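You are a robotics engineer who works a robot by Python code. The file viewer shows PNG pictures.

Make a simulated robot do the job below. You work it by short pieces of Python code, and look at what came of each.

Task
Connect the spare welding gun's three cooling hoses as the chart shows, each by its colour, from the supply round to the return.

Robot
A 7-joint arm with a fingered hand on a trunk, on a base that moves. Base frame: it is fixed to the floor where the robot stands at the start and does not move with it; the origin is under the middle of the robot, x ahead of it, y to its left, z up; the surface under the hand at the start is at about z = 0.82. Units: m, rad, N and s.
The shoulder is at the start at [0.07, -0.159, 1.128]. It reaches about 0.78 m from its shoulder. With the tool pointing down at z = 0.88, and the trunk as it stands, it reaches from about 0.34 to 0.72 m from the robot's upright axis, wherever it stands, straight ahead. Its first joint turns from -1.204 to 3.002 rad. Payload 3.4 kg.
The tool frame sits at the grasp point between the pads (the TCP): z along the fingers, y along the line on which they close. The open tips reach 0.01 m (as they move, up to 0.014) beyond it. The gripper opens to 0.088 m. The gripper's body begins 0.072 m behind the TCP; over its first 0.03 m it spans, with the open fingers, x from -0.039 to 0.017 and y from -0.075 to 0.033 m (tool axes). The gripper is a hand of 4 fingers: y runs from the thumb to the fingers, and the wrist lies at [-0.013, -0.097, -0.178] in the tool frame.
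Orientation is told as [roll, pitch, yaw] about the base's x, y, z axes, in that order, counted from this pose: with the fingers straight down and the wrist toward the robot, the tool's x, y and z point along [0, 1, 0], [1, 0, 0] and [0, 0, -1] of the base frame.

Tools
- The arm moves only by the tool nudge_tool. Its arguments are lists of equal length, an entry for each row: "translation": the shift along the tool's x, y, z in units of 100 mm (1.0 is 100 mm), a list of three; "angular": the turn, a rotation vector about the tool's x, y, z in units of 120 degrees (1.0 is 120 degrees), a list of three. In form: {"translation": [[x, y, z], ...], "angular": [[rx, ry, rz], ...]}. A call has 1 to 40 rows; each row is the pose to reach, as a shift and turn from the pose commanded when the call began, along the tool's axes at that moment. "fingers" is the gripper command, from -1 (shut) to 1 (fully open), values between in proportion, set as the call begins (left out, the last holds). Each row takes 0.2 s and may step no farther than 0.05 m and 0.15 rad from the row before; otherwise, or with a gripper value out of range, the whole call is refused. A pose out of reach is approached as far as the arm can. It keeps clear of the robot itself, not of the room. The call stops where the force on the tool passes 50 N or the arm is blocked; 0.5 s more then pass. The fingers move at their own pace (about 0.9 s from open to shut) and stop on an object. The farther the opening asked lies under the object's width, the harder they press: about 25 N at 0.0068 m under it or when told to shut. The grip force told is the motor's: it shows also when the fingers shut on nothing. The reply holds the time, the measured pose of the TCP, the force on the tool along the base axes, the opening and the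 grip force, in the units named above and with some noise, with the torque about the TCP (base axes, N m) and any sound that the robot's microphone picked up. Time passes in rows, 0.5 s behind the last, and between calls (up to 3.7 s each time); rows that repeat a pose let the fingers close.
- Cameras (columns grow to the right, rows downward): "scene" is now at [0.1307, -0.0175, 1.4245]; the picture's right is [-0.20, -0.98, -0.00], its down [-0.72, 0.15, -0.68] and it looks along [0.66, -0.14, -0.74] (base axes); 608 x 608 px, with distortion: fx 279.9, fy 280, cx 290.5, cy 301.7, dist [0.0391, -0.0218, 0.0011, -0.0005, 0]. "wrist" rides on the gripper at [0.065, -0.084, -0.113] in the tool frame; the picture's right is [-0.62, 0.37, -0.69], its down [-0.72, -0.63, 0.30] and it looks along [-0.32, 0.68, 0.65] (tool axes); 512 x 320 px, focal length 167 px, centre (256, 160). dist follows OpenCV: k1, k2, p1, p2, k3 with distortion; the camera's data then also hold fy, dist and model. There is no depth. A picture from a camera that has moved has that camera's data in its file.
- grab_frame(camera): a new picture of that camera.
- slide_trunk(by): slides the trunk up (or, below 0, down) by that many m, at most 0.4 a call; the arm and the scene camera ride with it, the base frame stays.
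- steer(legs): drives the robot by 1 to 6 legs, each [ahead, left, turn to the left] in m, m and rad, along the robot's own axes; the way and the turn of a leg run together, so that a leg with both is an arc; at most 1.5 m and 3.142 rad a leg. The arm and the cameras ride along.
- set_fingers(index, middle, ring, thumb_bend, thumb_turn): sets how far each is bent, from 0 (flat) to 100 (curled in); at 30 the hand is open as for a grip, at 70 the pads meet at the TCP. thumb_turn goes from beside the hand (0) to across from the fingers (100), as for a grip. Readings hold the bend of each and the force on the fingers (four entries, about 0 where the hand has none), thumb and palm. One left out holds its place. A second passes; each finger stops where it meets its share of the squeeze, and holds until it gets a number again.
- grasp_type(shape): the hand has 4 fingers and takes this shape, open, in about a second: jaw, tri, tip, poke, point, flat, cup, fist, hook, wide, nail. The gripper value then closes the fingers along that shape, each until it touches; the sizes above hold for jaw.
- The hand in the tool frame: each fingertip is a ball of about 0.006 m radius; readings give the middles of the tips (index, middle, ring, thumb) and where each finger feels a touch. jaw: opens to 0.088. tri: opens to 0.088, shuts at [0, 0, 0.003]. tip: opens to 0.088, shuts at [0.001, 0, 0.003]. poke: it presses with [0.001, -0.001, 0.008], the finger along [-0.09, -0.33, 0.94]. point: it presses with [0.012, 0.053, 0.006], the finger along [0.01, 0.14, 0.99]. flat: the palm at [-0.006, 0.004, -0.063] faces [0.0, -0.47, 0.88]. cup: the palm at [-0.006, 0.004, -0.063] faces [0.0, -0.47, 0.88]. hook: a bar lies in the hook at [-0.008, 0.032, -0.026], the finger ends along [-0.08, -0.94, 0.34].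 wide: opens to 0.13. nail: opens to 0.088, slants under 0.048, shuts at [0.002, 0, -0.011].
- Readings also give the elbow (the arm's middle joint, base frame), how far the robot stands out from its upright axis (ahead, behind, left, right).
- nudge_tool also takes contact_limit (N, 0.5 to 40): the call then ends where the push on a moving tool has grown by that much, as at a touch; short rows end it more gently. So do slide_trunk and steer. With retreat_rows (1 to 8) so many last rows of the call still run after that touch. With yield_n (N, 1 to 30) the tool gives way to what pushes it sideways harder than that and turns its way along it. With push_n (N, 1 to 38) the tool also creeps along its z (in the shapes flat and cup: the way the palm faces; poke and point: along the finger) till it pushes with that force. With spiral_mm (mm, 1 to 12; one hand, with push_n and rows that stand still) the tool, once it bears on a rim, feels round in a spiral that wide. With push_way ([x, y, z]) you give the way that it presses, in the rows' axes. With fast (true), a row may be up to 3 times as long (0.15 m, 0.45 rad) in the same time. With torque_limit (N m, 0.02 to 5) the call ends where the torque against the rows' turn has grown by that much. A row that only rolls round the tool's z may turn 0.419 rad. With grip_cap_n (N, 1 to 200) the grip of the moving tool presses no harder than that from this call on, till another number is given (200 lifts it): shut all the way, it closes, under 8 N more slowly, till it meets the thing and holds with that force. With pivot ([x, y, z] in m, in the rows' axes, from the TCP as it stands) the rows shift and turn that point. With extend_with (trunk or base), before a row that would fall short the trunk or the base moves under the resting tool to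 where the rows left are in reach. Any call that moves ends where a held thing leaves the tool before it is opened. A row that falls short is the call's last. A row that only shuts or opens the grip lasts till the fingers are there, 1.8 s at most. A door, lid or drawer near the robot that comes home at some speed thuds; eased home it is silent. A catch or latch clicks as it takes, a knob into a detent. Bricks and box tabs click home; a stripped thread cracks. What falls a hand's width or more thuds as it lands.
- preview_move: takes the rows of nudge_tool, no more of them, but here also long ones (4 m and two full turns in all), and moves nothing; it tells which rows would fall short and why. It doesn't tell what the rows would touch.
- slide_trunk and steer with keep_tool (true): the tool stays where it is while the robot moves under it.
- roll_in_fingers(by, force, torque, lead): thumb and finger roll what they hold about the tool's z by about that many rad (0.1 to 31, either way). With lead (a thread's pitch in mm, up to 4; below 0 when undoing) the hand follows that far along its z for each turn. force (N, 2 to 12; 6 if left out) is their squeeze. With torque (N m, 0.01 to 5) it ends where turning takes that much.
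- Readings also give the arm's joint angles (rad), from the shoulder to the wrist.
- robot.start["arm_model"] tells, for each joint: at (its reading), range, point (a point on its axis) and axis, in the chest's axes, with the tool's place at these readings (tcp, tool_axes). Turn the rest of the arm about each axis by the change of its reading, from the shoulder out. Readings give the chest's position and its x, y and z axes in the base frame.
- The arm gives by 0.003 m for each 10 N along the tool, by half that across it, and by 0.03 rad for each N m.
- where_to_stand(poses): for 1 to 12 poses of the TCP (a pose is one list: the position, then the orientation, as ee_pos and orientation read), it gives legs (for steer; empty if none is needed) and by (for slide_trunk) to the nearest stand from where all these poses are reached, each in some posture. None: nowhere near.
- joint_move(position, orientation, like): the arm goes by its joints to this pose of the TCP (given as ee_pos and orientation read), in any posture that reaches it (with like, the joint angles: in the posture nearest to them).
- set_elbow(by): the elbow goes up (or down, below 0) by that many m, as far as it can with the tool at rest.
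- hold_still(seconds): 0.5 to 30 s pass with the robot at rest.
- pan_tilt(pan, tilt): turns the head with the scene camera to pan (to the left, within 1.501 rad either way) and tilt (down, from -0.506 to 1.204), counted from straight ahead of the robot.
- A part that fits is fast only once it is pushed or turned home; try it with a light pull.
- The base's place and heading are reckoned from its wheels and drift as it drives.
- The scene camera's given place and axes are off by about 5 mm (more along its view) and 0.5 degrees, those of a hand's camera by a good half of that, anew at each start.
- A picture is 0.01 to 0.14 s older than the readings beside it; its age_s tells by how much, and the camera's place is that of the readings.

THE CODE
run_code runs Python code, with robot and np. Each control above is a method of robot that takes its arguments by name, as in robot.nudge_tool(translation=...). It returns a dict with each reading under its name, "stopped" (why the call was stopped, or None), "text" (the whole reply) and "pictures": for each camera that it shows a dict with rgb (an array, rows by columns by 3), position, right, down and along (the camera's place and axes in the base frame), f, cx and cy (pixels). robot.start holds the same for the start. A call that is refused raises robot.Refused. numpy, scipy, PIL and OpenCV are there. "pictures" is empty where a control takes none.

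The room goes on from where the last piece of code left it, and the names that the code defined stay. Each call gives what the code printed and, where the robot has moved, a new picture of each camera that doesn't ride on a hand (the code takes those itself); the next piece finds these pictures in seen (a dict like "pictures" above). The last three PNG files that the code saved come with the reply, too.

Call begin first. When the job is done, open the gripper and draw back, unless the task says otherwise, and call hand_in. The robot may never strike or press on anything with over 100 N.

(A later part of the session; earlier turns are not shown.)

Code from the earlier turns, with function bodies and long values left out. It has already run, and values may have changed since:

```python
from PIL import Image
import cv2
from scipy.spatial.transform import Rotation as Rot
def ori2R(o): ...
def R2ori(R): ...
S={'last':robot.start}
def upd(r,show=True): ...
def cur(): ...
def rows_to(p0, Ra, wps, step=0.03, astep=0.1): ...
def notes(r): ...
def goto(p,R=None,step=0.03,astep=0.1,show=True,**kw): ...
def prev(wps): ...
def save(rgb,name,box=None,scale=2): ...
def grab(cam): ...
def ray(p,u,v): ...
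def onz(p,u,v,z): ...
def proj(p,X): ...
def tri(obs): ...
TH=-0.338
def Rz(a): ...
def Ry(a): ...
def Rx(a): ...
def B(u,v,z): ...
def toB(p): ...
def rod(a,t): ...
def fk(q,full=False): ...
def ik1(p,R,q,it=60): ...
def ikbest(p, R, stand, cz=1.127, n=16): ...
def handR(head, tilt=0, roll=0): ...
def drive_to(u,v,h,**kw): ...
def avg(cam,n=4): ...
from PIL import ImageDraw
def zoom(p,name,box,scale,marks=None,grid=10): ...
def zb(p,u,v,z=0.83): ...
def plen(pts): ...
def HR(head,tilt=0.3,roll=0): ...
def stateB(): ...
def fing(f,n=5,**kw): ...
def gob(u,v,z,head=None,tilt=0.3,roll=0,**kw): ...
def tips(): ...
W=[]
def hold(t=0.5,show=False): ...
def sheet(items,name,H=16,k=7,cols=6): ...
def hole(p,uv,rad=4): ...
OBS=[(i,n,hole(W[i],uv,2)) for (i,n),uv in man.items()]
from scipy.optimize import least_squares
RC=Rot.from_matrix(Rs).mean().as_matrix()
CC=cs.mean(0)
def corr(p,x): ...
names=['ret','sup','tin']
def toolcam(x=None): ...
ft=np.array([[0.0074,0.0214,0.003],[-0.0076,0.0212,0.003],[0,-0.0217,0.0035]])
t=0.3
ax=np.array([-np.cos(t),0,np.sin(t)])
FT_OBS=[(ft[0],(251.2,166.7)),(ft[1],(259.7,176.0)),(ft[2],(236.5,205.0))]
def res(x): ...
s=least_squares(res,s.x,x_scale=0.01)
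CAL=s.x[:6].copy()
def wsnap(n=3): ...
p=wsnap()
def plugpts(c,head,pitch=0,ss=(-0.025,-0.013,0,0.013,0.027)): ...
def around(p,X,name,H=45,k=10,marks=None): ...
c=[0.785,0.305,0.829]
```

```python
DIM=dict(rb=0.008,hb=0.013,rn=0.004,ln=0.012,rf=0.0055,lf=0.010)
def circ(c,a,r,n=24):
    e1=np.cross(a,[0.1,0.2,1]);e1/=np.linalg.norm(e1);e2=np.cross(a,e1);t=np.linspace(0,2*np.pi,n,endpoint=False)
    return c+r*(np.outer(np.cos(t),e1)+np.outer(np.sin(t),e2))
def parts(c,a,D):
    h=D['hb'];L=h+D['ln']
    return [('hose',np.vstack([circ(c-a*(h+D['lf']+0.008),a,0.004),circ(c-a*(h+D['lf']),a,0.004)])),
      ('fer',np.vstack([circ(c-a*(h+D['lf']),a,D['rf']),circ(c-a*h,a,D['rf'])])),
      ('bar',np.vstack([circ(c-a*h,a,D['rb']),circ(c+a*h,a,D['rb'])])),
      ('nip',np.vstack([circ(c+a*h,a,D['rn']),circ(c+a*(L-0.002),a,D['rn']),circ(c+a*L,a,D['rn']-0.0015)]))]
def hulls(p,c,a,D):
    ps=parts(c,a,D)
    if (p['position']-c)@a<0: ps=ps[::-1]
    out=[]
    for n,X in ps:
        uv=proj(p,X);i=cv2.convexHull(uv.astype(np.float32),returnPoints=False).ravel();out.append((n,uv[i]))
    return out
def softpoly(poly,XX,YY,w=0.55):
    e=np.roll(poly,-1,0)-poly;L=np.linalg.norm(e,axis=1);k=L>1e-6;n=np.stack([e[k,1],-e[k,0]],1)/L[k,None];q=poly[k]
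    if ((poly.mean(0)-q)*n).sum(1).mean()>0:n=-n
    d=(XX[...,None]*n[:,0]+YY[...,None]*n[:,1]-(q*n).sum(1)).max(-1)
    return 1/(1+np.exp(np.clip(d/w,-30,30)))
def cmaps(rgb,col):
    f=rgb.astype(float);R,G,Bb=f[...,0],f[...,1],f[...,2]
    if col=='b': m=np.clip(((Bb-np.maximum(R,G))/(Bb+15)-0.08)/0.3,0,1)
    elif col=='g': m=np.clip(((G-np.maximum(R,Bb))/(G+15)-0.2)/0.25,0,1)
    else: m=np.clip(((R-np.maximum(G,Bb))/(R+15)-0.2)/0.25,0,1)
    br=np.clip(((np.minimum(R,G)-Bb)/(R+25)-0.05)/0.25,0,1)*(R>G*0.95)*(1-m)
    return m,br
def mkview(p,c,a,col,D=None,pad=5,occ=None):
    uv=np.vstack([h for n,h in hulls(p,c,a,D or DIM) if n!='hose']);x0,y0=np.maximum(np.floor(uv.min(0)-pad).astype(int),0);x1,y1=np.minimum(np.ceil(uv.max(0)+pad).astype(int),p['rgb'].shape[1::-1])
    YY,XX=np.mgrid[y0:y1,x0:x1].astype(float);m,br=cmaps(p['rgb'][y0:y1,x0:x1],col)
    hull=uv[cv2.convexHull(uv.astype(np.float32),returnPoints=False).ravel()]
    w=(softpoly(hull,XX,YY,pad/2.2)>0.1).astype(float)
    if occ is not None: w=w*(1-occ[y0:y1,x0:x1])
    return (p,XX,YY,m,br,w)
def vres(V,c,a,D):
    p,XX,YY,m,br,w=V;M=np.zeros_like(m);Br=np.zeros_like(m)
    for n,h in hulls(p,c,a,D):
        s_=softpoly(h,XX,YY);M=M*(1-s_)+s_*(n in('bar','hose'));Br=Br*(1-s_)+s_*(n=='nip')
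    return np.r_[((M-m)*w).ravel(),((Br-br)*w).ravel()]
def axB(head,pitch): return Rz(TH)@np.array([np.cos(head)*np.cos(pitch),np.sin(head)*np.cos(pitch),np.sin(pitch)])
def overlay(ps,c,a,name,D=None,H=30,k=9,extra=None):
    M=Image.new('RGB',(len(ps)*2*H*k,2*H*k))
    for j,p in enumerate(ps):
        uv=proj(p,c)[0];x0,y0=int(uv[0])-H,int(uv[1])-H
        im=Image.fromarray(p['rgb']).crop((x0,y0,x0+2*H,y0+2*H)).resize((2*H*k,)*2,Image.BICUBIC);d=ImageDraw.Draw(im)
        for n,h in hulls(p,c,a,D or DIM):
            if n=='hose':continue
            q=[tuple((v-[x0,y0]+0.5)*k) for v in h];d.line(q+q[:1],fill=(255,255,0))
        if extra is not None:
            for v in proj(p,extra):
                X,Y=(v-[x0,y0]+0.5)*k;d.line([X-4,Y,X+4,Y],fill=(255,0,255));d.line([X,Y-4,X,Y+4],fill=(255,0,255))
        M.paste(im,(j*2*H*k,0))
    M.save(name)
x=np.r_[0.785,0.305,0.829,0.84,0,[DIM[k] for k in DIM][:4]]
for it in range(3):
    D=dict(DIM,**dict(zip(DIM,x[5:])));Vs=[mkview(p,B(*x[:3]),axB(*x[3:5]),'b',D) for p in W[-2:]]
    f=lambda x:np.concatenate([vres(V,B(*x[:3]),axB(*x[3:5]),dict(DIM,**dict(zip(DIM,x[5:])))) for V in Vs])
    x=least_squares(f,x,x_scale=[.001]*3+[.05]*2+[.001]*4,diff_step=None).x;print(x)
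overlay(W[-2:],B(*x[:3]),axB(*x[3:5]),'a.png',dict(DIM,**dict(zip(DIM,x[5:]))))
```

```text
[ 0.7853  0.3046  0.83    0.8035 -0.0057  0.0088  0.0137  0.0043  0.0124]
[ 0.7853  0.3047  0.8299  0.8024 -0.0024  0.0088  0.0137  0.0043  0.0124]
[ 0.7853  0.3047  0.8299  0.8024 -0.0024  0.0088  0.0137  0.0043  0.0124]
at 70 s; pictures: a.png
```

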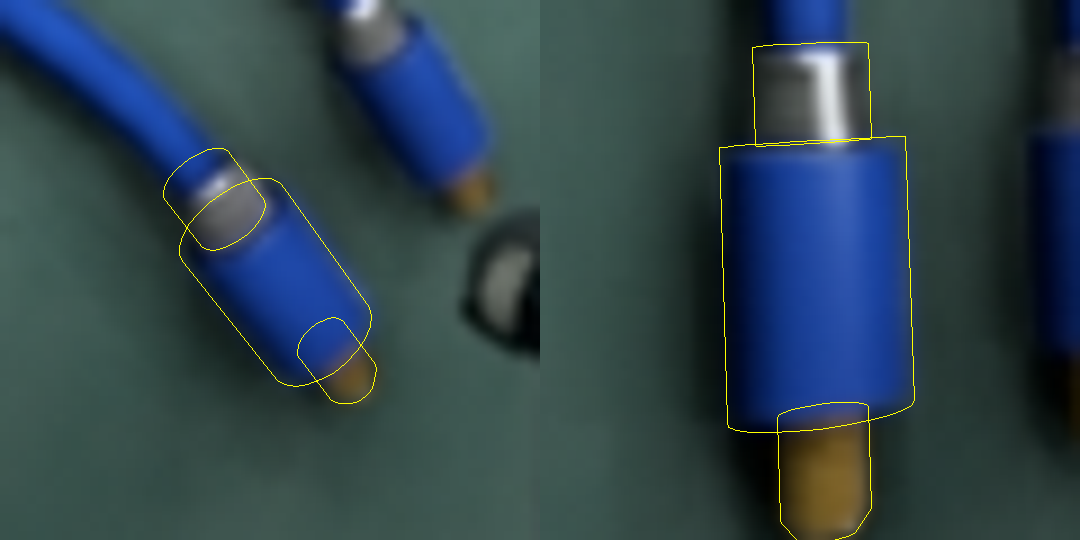

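```python
DIM=dict(rb=0.0087,hb=0.0135,rn=0.0043,ln=0.0124,rf=0.0055,lf=0.009)
TILT=0.2
def fitplug(ps,c,head,col,zfix=0.8295,pitch=0,occ=None,name='a.png',zs=0.0007,ps_=0.05):
    x=np.r_[c[0],c[1],c[2] if zfix is None else zfix,head,pitch]
    for pad in (9,6,4):
        Vs=[mkview(p,B(*x[:3]),axB(*x[3:5]),col,pad=pad,occ=occ) for p in ps]
        f=lambda x:np.concatenate([vres(V,B(*x[:3]),axB(*x[3:5]),DIM) for V in Vs]+[[0 if zfix is None else (x[2]-zfix)/zs,(x[4]-pitch)/ps_]])
        s=least_squares(f,x,x_scale=[.001]*3+[.05]*2);x=s.x
    print('plug',x,'cost',round(s.cost,1))
    if name: overlay(ps,B(*x[:3]),axB(*x[3:5]),name)
    return x
def grasp_pose(x,tilt=None,back=0.001):
    tilt=TILT if tilt is None else tilt
    R=HR(x[3],tilt);c=B(x[0],x[1],0.828)-axB(x[3],0)*back
    return c-R[:,2]*0.003,R
def settle(p,R,tol=0.0007,n=3,**kw):
    for i in range(n):
        p0,R0_=cur()
        if np.linalg.norm(p0-p)<tol and Rot.from_matrix(R0_.T@R).magnitude()<0.008:break
        goto(p,R,show=False,**kw)
    p0,R0_=cur();print('settled err',toB(p0-p),round(Rot.from_matrix(R0_.T@R).magnitude(),3))
def notes(r):
    for l in r['text'].split('\n'):
        k=l.split(':')[0]
        if k not in ('clock','ee_pos','orientation','force','ft_torque','gripper_width','grip_force','shape','bend','finger forces','fingertips','joint angles','elbow','trunk travel left (down, up)','robot x, y, heading','stands out','chest position','chest axes','head pan, tilt') and not l.startswith('at ') and not l.startswith('joints allow'):
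            print('   >',l)
xb2=x[:5].copy()
p,R=grasp_pose(xb2)
goto(p+[0,0,0.05],R,fingers=-0.36);goto(p+[0,0,0.028],R);settle(p+[0,0,0.028],R);hold();w=wsnap()
x2=fitplug([w],xb2,xb2[3],'b')
save(w['rgb'],'b.png',scale=2)
```

```text
t 72.1 stop None pos [0.8403, 0.0247, 0.8815] ori [-0.201, 0.007, 2.03] F [0.2, -0.6, -0.7] T [-0.02, -0.03, 0.02] w 0.0294 gf 0.1
t 73.0 stop None pos [0.8408, 0.0274, 0.8598] ori [-0.2, 0.003, 2.034] F [-0.3, 0.4, 0.2] T [-0.01, -0.02, -0.01] w 0.0294 gf 0.1
settled err [-0.0002  0.0013  0.001 ] 0.002
plug [ 0.7855  0.3051  0.8295  0.9018 -0.0911] cost 26.9
at 75 s; pictures: scene, a.png, b.png
```

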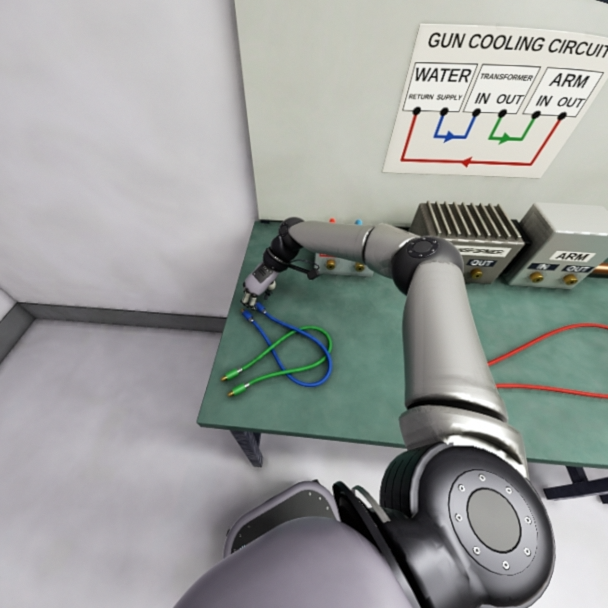

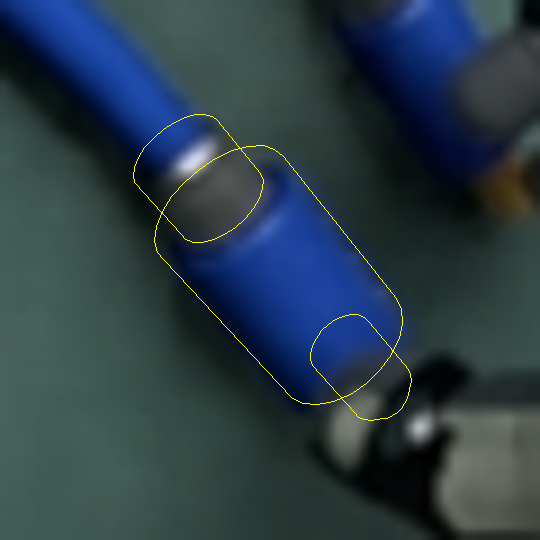

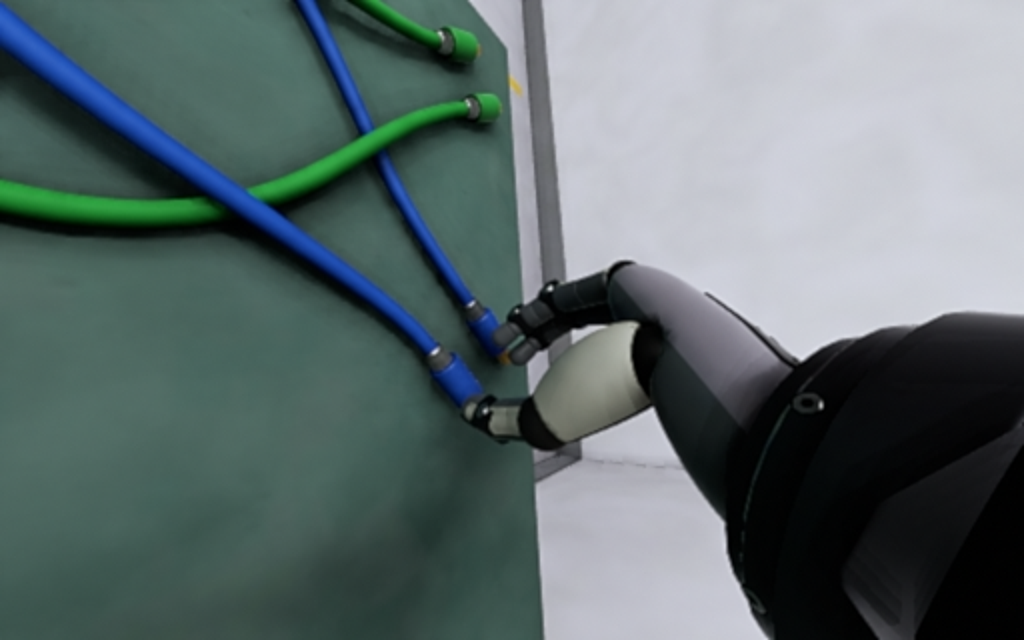

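```python
p,R=grasp_pose(xb2)
goto(p+[0,0,0.008],R,step=0.005);print(toB(cur()[0]-p))
r=goto(p+[0,0,-0.002],R,step=0.001,contact_limit=1.5);print(toB(cur()[0]-p),tips())
w=wsnap(1);save(w['rgb'],'a.png',(190,120,330,240),7)
r=fing(-1,n=6);print(r['fingertips'],r['finger forces'],tips())
w=wsnap(1);save(w['rgb'],'b.png',(190,120,330,240),7)
```

```text
t 76.6 stop None pos [0.8403, 0.0251, 0.8386] ori [-0.2, 0.0, 2.033] F [0.6, 0.5, -0.3] T [0.01, 0.0, 0.03] w 0.0294 gf 0.1
[ 0.0003 -0.0012  0.0077]
t 78.8 stop stopped in row 9: the force on the tool changed by as much as was asked; the commanded pose now lies on the row's line, as far along as the tool got pos [0.8403, 0.0263, 0.8329] ori [-0.2, -0.002, 2.034] F [-0.2, 1.3, 0.9] T [0.02, 0.04, 0.04] w 0.0294 gf 0.0
   > touch: [-, [-0.0061, 0.0352, 0.0012], -, -]
   > stopped in row 9: the force on the tool changed by as much as was asked; the commanded pose now lies on the row's line, as far along as the tool got
[-0.0001 -0.0001  0.002 ] [[0.7654 0.3121 0.8282]
 [0.7751 0.3227 0.8311]
 [0.7959 0.3076 0.8821]
 [0.7989 0.2888 0.8315]]
t 81.1 stop None pos [0.8402, 0.0262, 0.8334] ori [-0.2, 0.0, 2.033] F [0.1, 1.0, 1.3] T [-0.02, -0.02, -0.01] w 0.0096 gf 25.6
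   > mean force: [-0.18, 0.03, 0.69]
   > touch: [[0.0037, 0.007, 0.0035], [-0.0044, 0.0061, 0.0053], -, [-0.0004, -0.0102, 0.003]]
[[0.0036, 0.0084, 0.0032], [-0.0042, 0.009, 0.0024], [-0.0212, -0.0053, -0.0533], [-0.0003, -0.0131, 0.0017]] [12.5, 11.8, 0.1, 0.0, 23.0, 0.0] [[0.7759 0.3071 0.8295]
 [0.7807 0.3129 0.8319]
 [0.7949 0.3069 0.8898]
 [0.7938 0.2947 0.8318]]
at 81 s; pictures: scene, a.png, b.png
```

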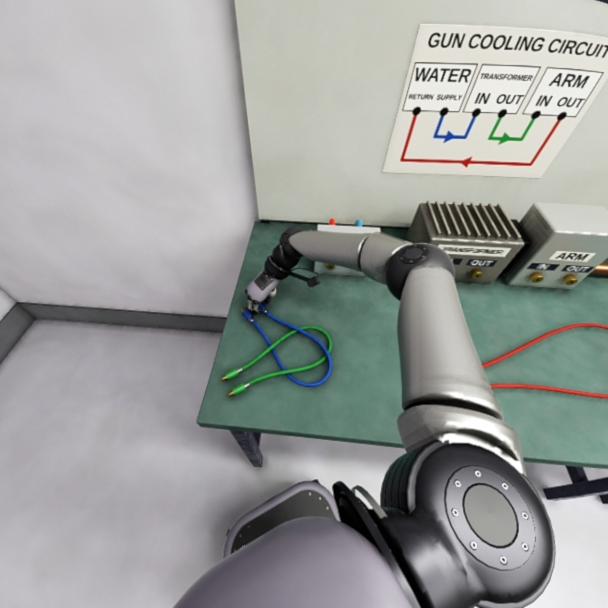

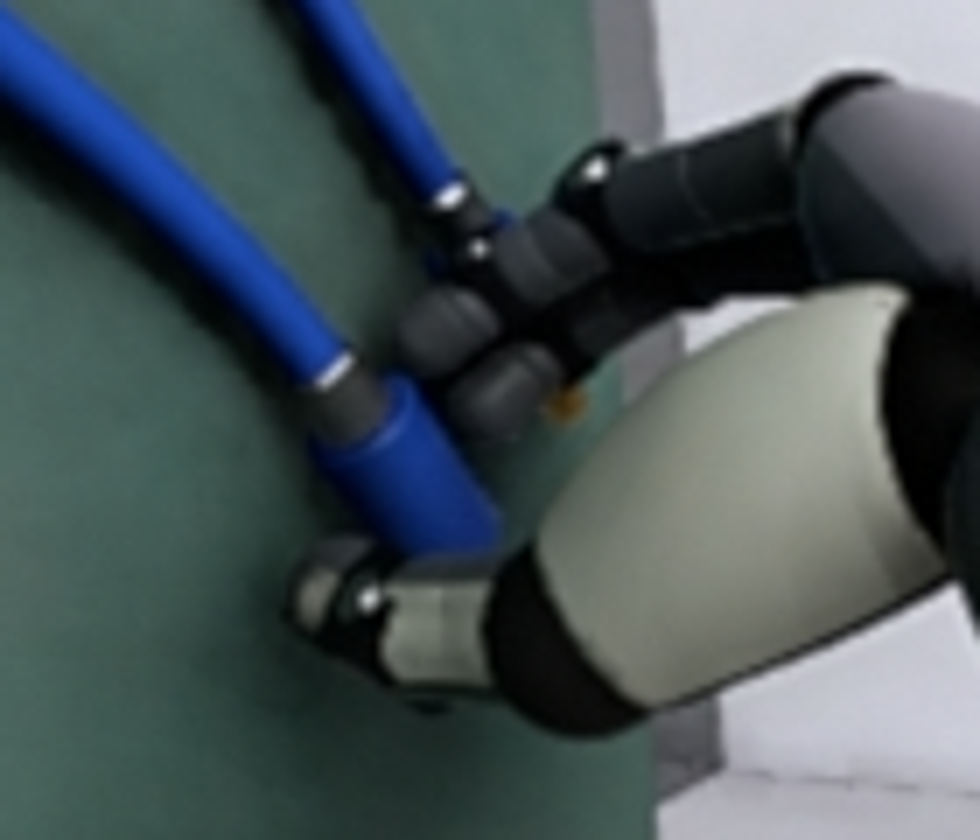

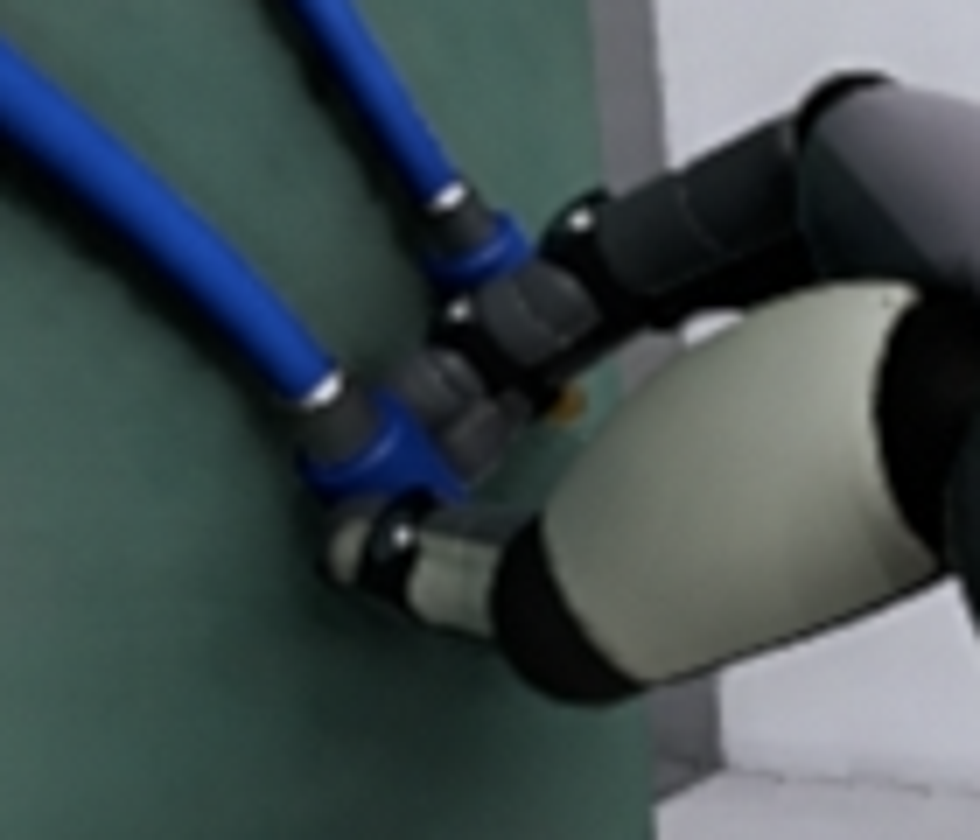

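```python
def fstate(r=None):
    r=r or S['last'];print('   tips',r['fingertips'],'ff',r['finger forces'])
p,R=cur()
r=goto(p+[0,0,0.05],R,step=0.01);fstate()
w=wsnap(1);save(w['rgb'],'a.png',(190,120,330,240),5)
r=gob(0.80,0.17,0.92,0.3,TILT,step=0.015,astep=0.06);fstate()
w=wsnap(1);save(w['rgb'],'b.png',scale=2)
```

```text
t 82.9 stop None pos [0.8397, 0.0268, 0.8831] ori [-0.2, 0.0, 2.034] F [-0.5, 0.5, 0.9] T [0.02, 0.02, -0.03] w 0.0087 gf 25.4
   tips [[0.0028, 0.0026, 0.0008], [-0.0111, 0.0021, 0.0003], [-0.021, -0.0032, -0.0558], [-0.0021, -0.0009, -0.0025]] ff [0.0, 0.0, 0.0, 0.0, 0.1, 0.1]
t 83.9 stop stopped in row 1: the held thing left the tool; the commanded pose is now the measured one pos [0.8398, 0.0264, 0.8833] ori [-0.198, -0.002, 2.033] F [0.0, -0.4, 0.2] T [0.01, -0.01, 0.04] w 0.0001 gf 25.4
   > stopped in row 1: the held thing left the tool; the commanded pose is now the measured one
   B [0.7835 0.3034 0.8833]
   tips [[0.0092, 0.0, 0.0013], [-0.0081, -0.0031, -0.0002], [-0.0219, -0.0056, -0.0476], [0.0006, 0.0034, -0.0011]] ff [0.0, 0.0, 0.0, 0.1, 0.0, 0.0]
at 84 s; pictures: scene, a.png, b.png
```

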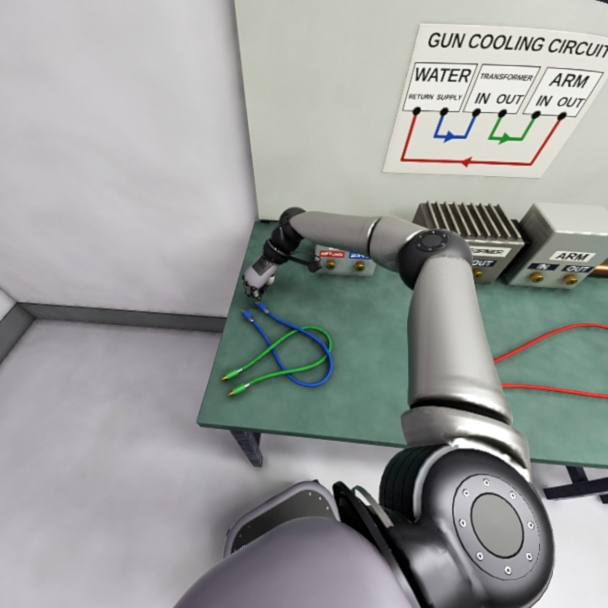

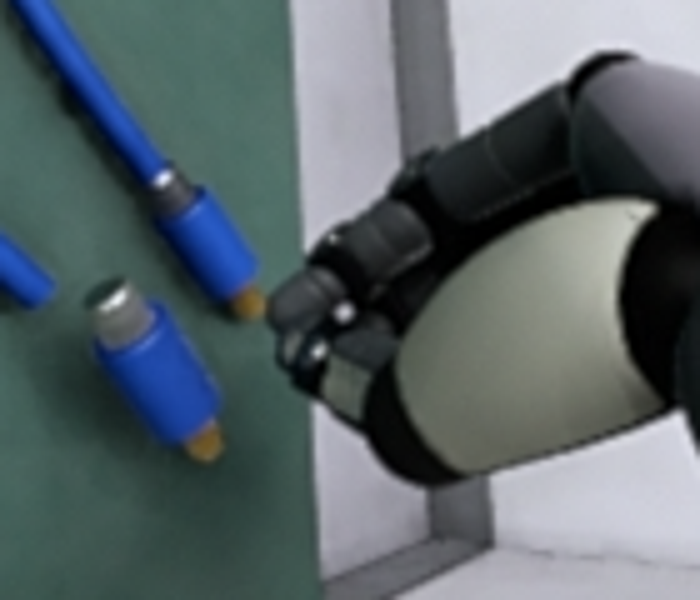

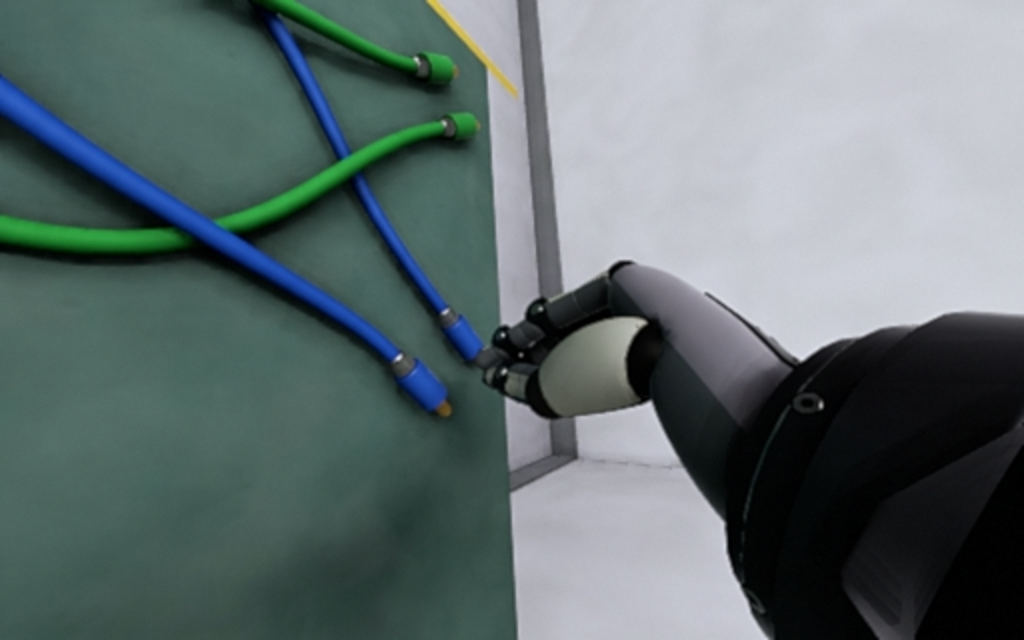

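```python
r=fing(-0.45,n=5);fstate()
gob(0.765,0.275,0.885,0.8,0.2);hold();w1=wsnap()
gob(0.77,0.325,0.875,1.4,0.2);hold();w2=wsnap()
x2=fitplug([w1,w2],xb2,xb2[3],'b')
xb1=fitplug([w1,w2],[0.757,0.332,0.83],0.8,'b',name='b.png')
```

```text
t 86.0 stop None pos [0.84, 0.0269, 0.8833] ori [-0.198, -0.002, 2.033] F [0.3, 0.1, 0.0] T [-0.03, 0.0, 0.0] w 0.0235 gf 0.0
   > mean force: [-0.06, 0.0, -0.05]
   tips [[0.0072, 0.0181, 0.0031], [-0.0075, 0.0179, 0.0036], [-0.0216, -0.006, -0.0458], [0.0007, -0.0189, 0.0031]] ff [0.0, 0.0, 0.0, 0.1, 0.0, 0.0]
t 87.0 stop None pos [0.8122, 0.0062, 0.8857] ori [-0.2, 0.0, 2.033] F [0.2, -0.3, 1.0] T [0.0, -0.03, 0.0] w 0.0235 gf 0.0
   B [0.7642 0.2752 0.8857]
t 89.2 stop None pos [0.8351, 0.0499, 0.8757] ori [-0.196, 0.003, 2.632] F [0.3, -0.9, 1.1] T [-0.01, -0.01, 0.0] w 0.0235 gf 0.2
   B [0.7713 0.324  0.8757]
plug [ 0.786   0.2982  0.8294  0.8359 -0.0204] cost 33.9
plug [ 0.7567  0.332   0.8292  0.8166 -0.0289] cost 25.6
at 90 s; pictures: scene, a.png, b.png
```

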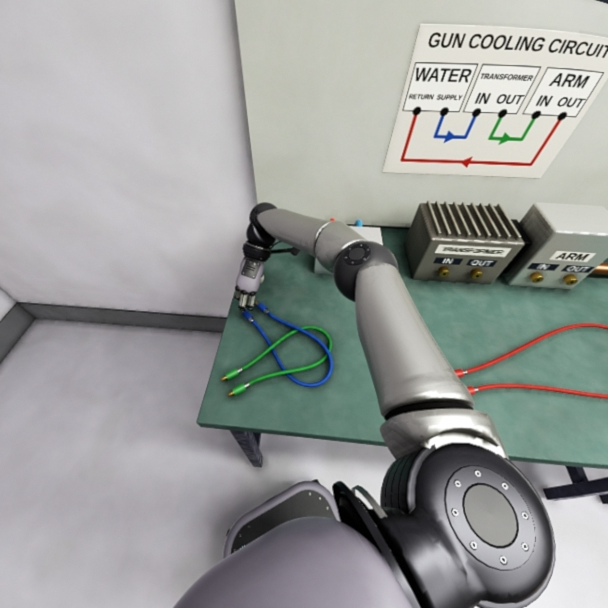

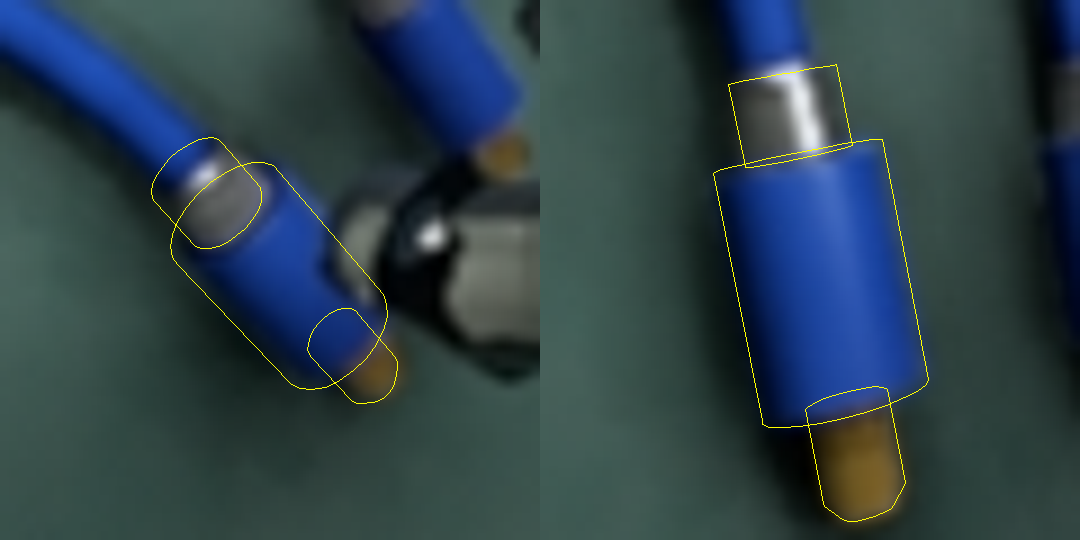

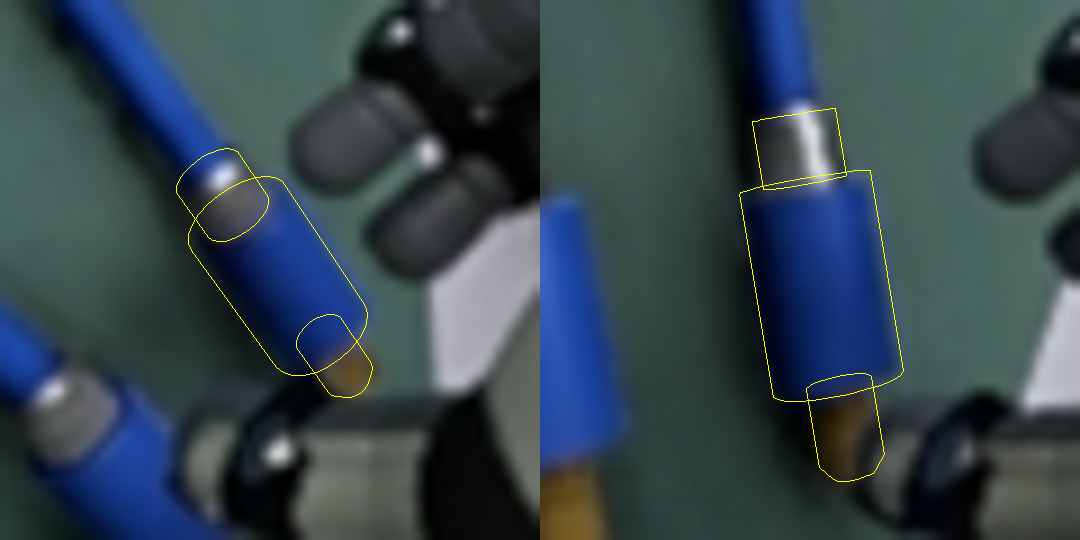

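```python
def still(n=3,**kw):
    r=robot.nudge_tool(translation=[[0,0,0]]*n,angular=[[0,0,0]]*n,**kw);upd(r);notes(r);return r
def down(): return (cur()[1].T@np.array([0,0,-1.])).tolist()
def approach(x,tilt,op=-0.42):
    p,R=grasp_pose(x,tilt)
    goto(p+[0,0,0.045],R,fingers=op,show=False);goto(p+[0,0,0.018],R,show=False);settle(p+[0,0,0.018],R,n=1)
    goto(p+[0,0,0.006],R,step=0.004,show=False,contact_limit=3);print(toB(cur()[0]-p))
    r=goto(p+[0,0,-0.004],R,step=0.001,contact_limit=2.5);print(toB(cur()[0]-p),tips()[:,2])
    return p,R
p,R=approach(x2,0.12)
r=still(5,push_n=3,push_way=down());print(toB(cur()[0]-p),tips()[:,2])
r=still(6,fingers=-1,grip_cap_n=10,push_n=3,push_way=down());fstate();print(toB(cur()[0]-p),tips()[:,2])
w=wsnap(1);save(w['rgb'],'a.png',(190,120,330,240),6)
r=goto(cur()[0]+[0,0,0.012],R,step=0.003);fstate()
for i in range(3):
    r=hold(2,True);notes(r);fstate()
w=wsnap(1);save(w['rgb'],'b.png',(190,120,330,240),6)
```

```text
settled err [-0.0001  0.0004 -0.0003] 0.007
[-0.0004 -0.0015  0.0066]
t 96.0 stop stopped in row 10: the force on the tool changed by as much as was asked; the commanded pose now lies on the row's line, as far along as the tool got pos [0.8388, 0.0206, 0.832] ori [-0.113, -0.002, 2.069] F [0.1, -0.2, 2.2] T [0.02, 0.04, -0.04] w 0.0242 gf 0.1
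   > touch: [[0.0105, 0.0187, 0.0103], -, -, -]
   > stopped in row 10: the force on the tool changed by as much as was asked; the commanded pose now lies on the row's line, as far along as the tool got
[-0.0006  0.0004  0.001 ] [0.8286 0.8293 0.8799 0.8288]
t 97.6 stop None pos [0.8385, 0.0206, 0.8321] ori [-0.115, -0.003, 2.067] F [1.3, 1.3, 4.1] T [0.04, 0.06, -0.02] w 0.0236 gf 0.0
   > mean force: [0.31, -0.16, 2.91]
   > touch: [[0.011, 0.0191, 0.0094], -, -, -]
[-0.0009  0.0003  0.0011] [0.8283 0.8294 0.8801 0.8289]
t 99.4 stop None pos [0.8386, 0.0207, 0.8323] ori [-0.115, -0.002, 2.067] F [0.4, 0.8, 3.3] T [0.01, 0.04, 0.01] w 0.0105 gf 10.4
   > mean force: [-0.1, 0.79, 3.15]
   > touch: [[0.0082, 0.0103, 0.0058], [-0.0077, 0.0081, 0.0034], -, [-0.0001, -0.0077, 0.0027]]
   tips [[0.0084, 0.0122, 0.0033], [-0.007, 0.0115, 0.0044], [-0.021, -0.0058, -0.0524], [0.0003, -0.0112, 0.0021]] ff [7.9, 5.2, 0.0, 0.0, 9.9, 0.0]
[-0.0008  0.0004  0.0013] [0.8281 0.8288 0.8868 0.8302]
t 101.0 stop None pos [0.8397, 0.0205, 0.842] ori [-0.115, 0.0, 2.067] F [-0.7, -0.3, -0.3] T [0.03, -0.02, -0.02] w 0.0112 gf 10.0
   > touch: [[0.0076, 0.0079, 0.0026], [-0.0074, 0.0076, 0.002], -, [-0.0002, -0.0077, 0.0024]]
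   tips [[0.0065, 0.0113, 0.0038], [-0.0073, 0.0122, 0.0029], [-0.0203, -0.004, -0.0547], [0.0003, -0.0112, 0.0021]] ff [5.2, 5.1, 0.0, 0.0, 10.3, 0.1]
t 103.0 stop None pos [0.8399, 0.021, 0.8418] ori [-0.115, 0.0, 2.069] F [-0.4, -0.2, -0.9] T [-0.07, 0.0, -0.02] w 0.0112 gf 9.6
   > mean force: [-0.16, 0.09, -0.28]
   > touch: [[0.007, 0.008, 0.0036], [-0.0073, 0.0083, 0.0028], -, [-0.0002, -0.0075, 0.0022]]
   tips [[0.0065, 0.0113, 0.0038], [-0.0073, 0.0122, 0.0029], [-0.0203, -0.004, -0.0547], [0.0003, -0.0112, 0.0021]] ff [5.3, 5.1, 0.0, 0.0, 10.5, 0.0]
t 105.0 stop None pos [0.8399, 0.021, 0.8418] ori [-0.115, 0.0, 2.069] F [0.6, -0.4, 0.1] T [0.01, 0.01, -0.01] w 0.0112 gf 9.2
   > mean force: [-0.06, -0.01, -0.37]
   > touch: [[0.0069, 0.0081, 0.004], [-0.0075, 0.0082, 0.0028], -, [-0.0007, -0.0083, 0.0025]]
   tips [[0.0065, 0.0113, 0.0038], [-0.0072, 0.0125, 0.0026], [-0.0203, -0.004, -0.0547], [0.0003, -0.0112, 0.0021]] ff [4.7, 5.7, 0.1, 0.0, 10.3, 0.0]
t 107.0 stop None pos [0.8399, 0.021, 0.8418] ori [-0.115, 0.0, 2.069] F [0.1, 0.0, -0.2] T [0.01, 0.01, 0.02] w 0.0112 gf 9.7
   > mean force: [0.0, -0.19, -0.38]
   > touch: [[0.007, 0.0081, 0.0038], [-0.0089, 0.0077, 0.0032], -, [0.0, -0.0073, 0.0021]]
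   tips [[0.0065, 0.0113, 0.0038], [-0.0072, 0.0125, 0.0026], [-0.0203, -0.004, -0.0547], [0.0003, -0.0112, 0.0021]] ff [4.5, 5.7, 0.1, 0.0, 10.3, 0.1]
at 107 s; pictures: scene, a.png, b.png
```

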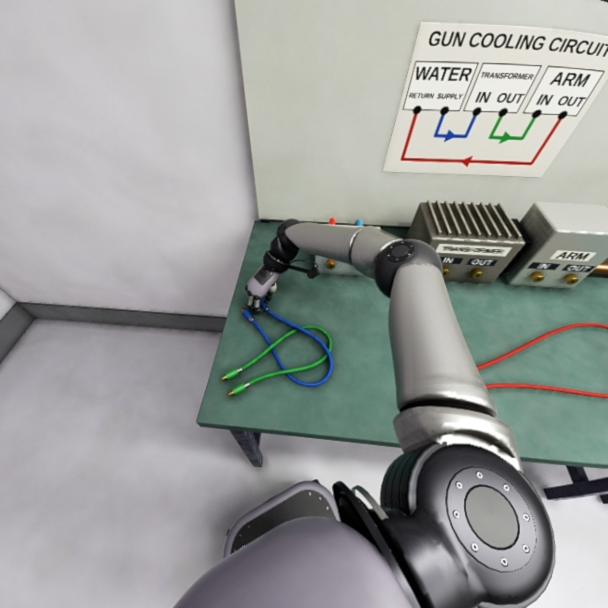

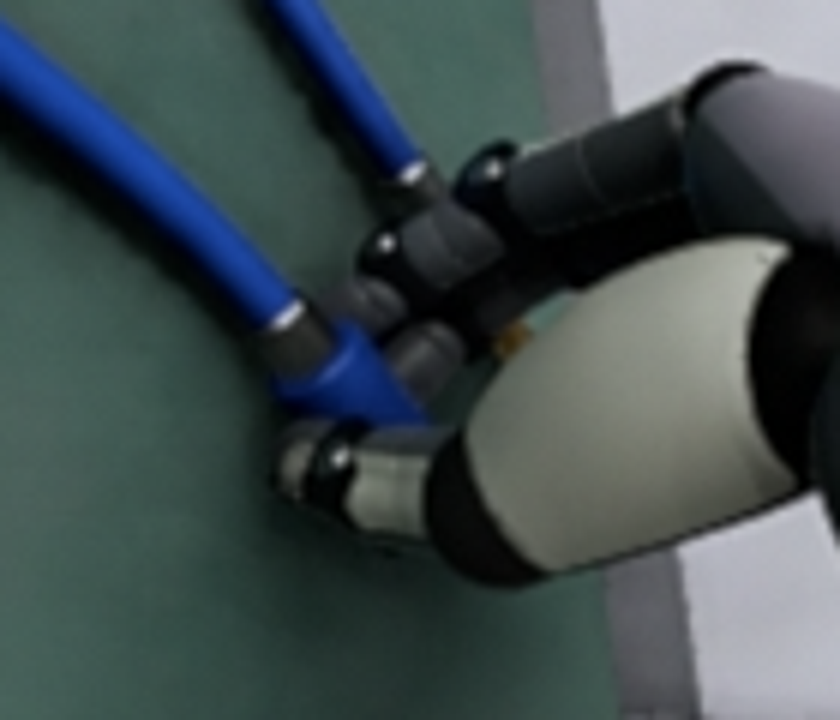

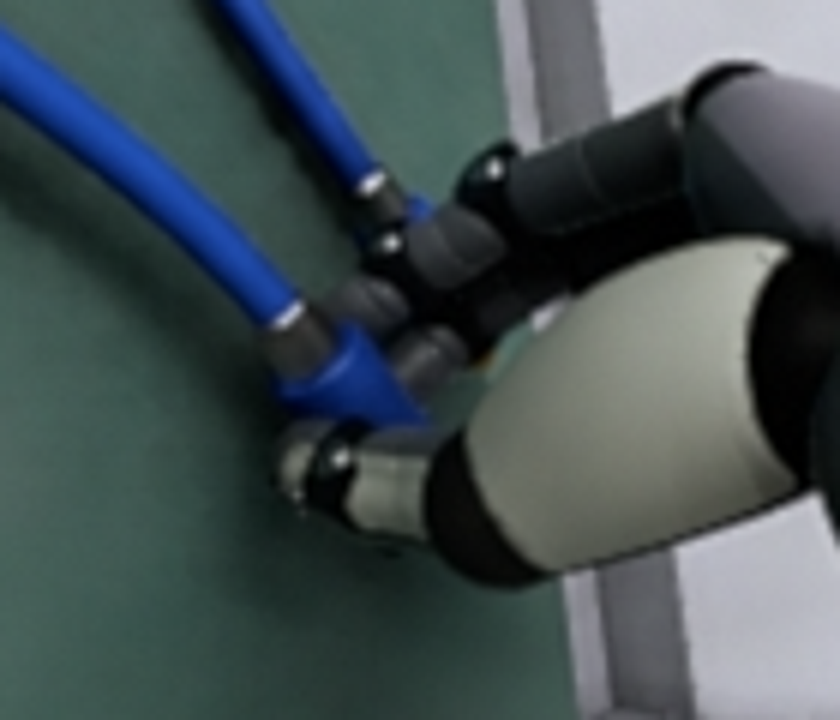

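```python
TILT=0.12
r=goto(cur()[0]+[0,0,0.05],None,step=0.01);fstate()
r=gob(0.81,0.17,0.90,0.35,TILT,step=0.012,astep=0.05);fstate()
w=wsnap(1);save(w['rgb'],'a.png',scale=2)
if not r['stopped']:
    r=gob(0.82,0.05,0.90,0.0,TILT,step=0.012,astep=0.05);fstate()
    w=wsnap(1);save(w['rgb'],'b.png',scale=2)
```

```text
t 108.7 stop None pos [0.8397, 0.0206, 0.8912] ori [-0.115, 0.0, 2.067] F [-0.8, -0.7, 0.2] T [0.02, 0.0, -0.01] w 0.0095 gf 9.7
   > touch: [[0.007, 0.008, 0.0034], [-0.0065, 0.0077, 0.004], -, [-0.0021, -0.0089, 0.003]]
   tips [[0.0065, 0.0113, 0.0038], [-0.0078, 0.0119, 0.0039], [-0.0203, -0.004, -0.0547], [-0.0012, -0.0128, 0.0031]] ff [4.0, 5.5, 0.1, 0.0, 9.5, 0.1]
t 111.4 stop None pos [0.8195, -0.109, 0.9008] ori [-0.123, -0.004, 1.584] F [-0.4, -0.5, -0.3] T [-0.01, -0.01, -0.01] w 0.0102 gf 9.8
   > touch: [[0.0068, 0.0083, 0.0038], [-0.0081, 0.0082, 0.003], -, [-0.0001, -0.0087, 0.0026]]
   B [0.8093 0.1689 0.9008]
   tips [[0.0065, 0.0113, 0.0038], [-0.0084, 0.0107, 0.0026], [-0.0203, -0.004, -0.0547], [-0.0009, -0.0129, 0.0031]] ff [4.5, 5.6, 0.0, 0.0, 10.3, 0.0]
t 114.1 stop None pos [0.791, -0.224, 0.9005] ori [-0.121, 0.0, 1.23] F [-0.2, -0.7, -0.3] T [0.01, -0.02, -0.01] w 0.0101 gf 9.7
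   > touch: [[0.0081, 0.0079, 0.0043], [-0.0068, 0.0078, 0.0032], -, [0.0, -0.0092, 0.0031]]
   B [0.8205 0.051  0.9005]
   tips [[0.0065, 0.0113, 0.0038], [-0.0075, 0.0126, 0.0037], [-0.0203, -0.004, -0.0547], [-0.0009, -0.0129, 0.0031]] ff [4.6, 5.6, 0.1, 0.1, 10.1, 0.1]
at 114 s; pictures: scene, a.png, b.png
```

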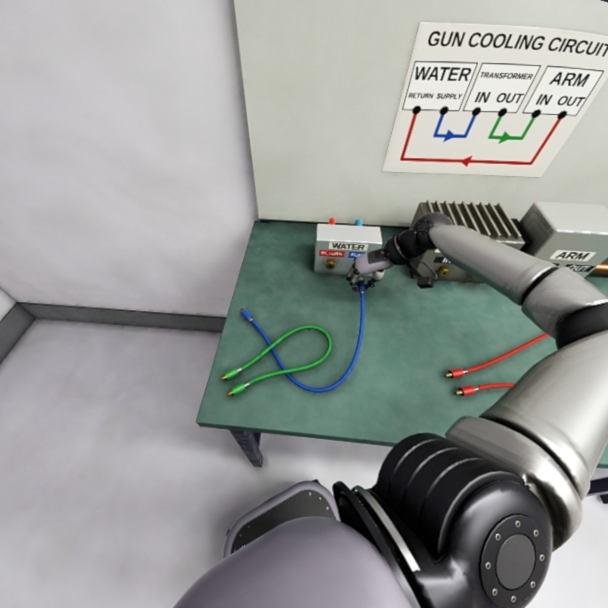

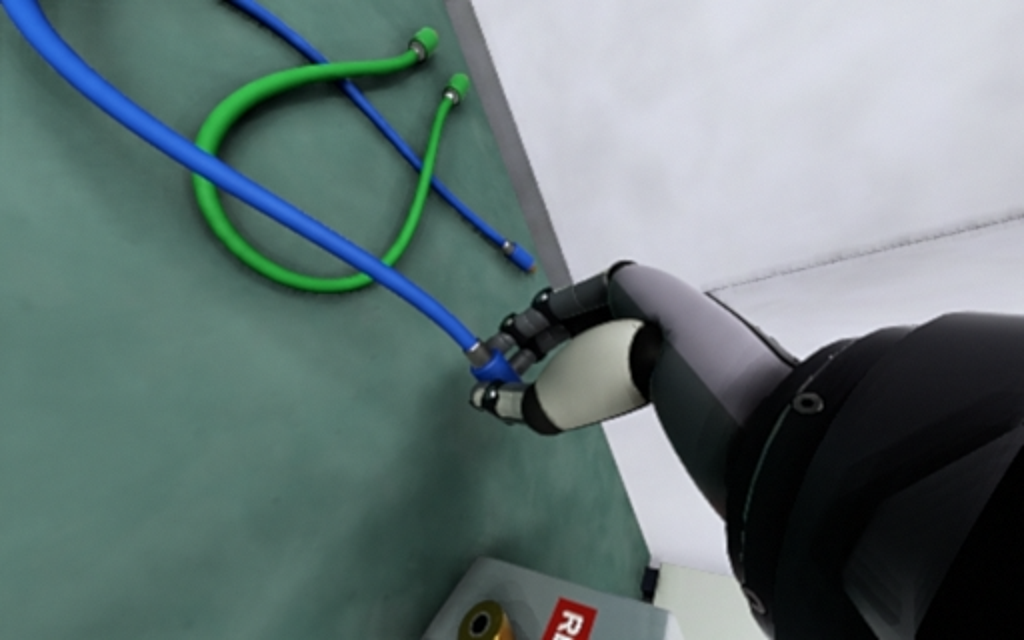

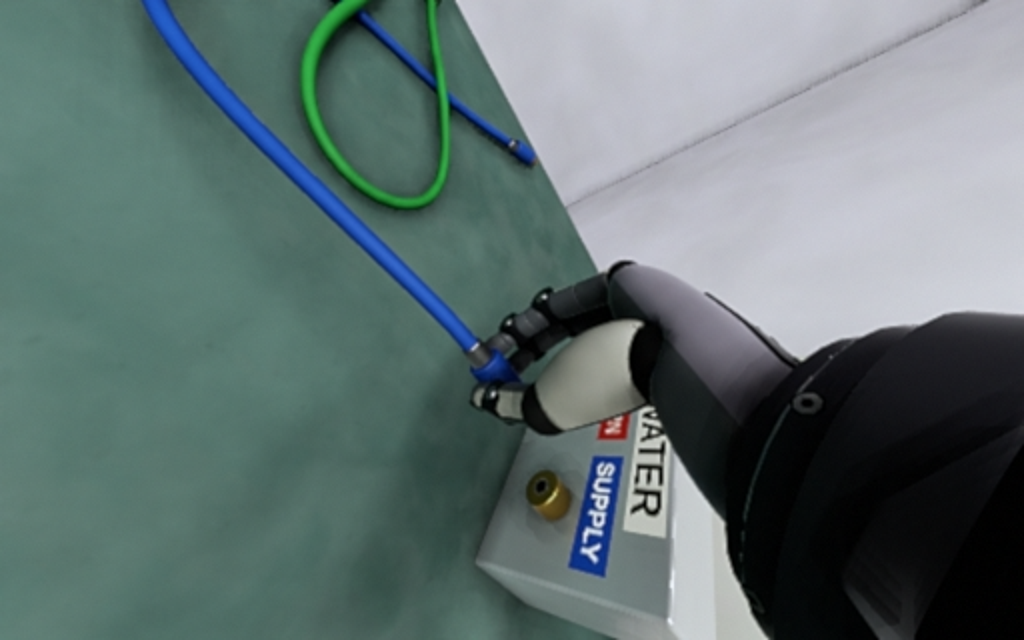

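```python
prev([(B(0.80,-0.10,0.87),HR(-0.3,TILT)),(B(0.80,-0.10,0.83),HR(-0.3,TILT))])
r=gob(0.80,-0.10,0.87,-0.3,TILT,step=0.012,astep=0.05);fstate()
def laydown():
    p,R=cur()
    goto([p[0],p[1],0.842],R,step=0.008,show=False)
    r=goto([p[0],p[1],0.829],R,step=0.002,contact_limit=2)
    r=fing(-0.42,n=4)
    goto([p[0],p[1],0.90],R,step=0.012)
if not r['stopped']:
    laydown()
    w=wsnap(1);save(w['rgb'],'a.png',scale=2)
    gob(0.76,0.10,0.95,0.3,0.2)
    gob(0.735,0.295,0.895,0.8,0.2);hold();w1=wsnap();save(w1['rgb'],'b.png',scale=2)
```

```text
every row is in reach
fingertips at the last pose, as now bent (base frame): [[0.724, -0.346, 0.825], [0.735, -0.355, 0.827], [0.731, -0.371, 0.887], [0.715, -0.371, 0.827]]
t 117.9 stop None pos [0.723, -0.359, 0.87] ori [-0.122, 0.001, 0.937] F [0.0, 0.4, -0.2] T [-0.02, -0.02, 0.01] w 0.0101 gf 9.7
   > touch: [[0.0075, 0.0086, 0.0042], [-0.0072, 0.0078, 0.0036], -, [-0.0006, -0.0093, 0.0029]]
   B [ 0.8011 -0.0989  0.87  ]
   tips [[0.0065, 0.0113, 0.0038], [-0.0075, 0.0126, 0.0037], [-0.0203, -0.004, -0.0547], [-0.0009, -0.0129, 0.0031]] ff [4.9, 5.4, 0.0, 0.1, 10.1, 0.1]
   > touch: [[0.0073, 0.0081, 0.0046], [-0.0072, 0.0081, 0.0031], -, [0.0004, -0.0084, 0.0027]]
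t 121.5 stop stopped in row 7: the force on the tool changed by as much as was asked; the commanded pose now lies on the row's line, as far along as the tool got pos [0.724, -0.358, 0.8318] ori [-0.122, 0.001, 0.937] F [-0.1, -0.2, 1.0] T [0.03, -0.02, -0.01] w 0.0101 gf 10.3
   > touch: [[0.0081, 0.0081, 0.0037], [-0.0065, 0.0077, 0.003], -, [0.0001, -0.0089, 0.0028]]
   > stopped in row 7: the force on the tool changed by as much as was asked; the commanded pose now lies on the row's line, as far along as the tool got
t 123.7 stop None pos [0.7235, -0.3584, 0.8317] ori [-0.121, 0.001, 0.937] F [-0.3, 0.2, 0.9] T [0.02, 0.02, -0.01] w 0.0267 gf 0.1
   > mean force: [0.05, -0.03, 1.12]
   > touch: [[0.0109, 0.0183, 0.01], -, -, -]
t 125.5 stop None pos [0.7216, -0.3587, 0.8984] ori [-0.122, 0.001, 0.937] F [0.4, -0.2, -0.2] T [0.0, -0.02, 0.0] w 0.0268 gf 0.2
t 127.4 stop None pos [0.7509, -0.1573, 0.95] ori [-0.198, 0.001, 1.528] F [-0.2, -0.3, 0.5] T [-0.01, 0.0, 0.03] w 0.0268 gf 0.0
   B [0.7606 0.1006 0.95  ]
t 129.3 stop None pos [0.791, 0.0361, 0.8957] ori [-0.2, 0.003, 2.036] F [1.0, -0.9, 0.7] T [0.02, -0.05, -0.02] w 0.0268 gf 0.1
   B [0.7343 0.2964 0.8957]
at 130 s; pictures: scene, a.png, b.png
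```

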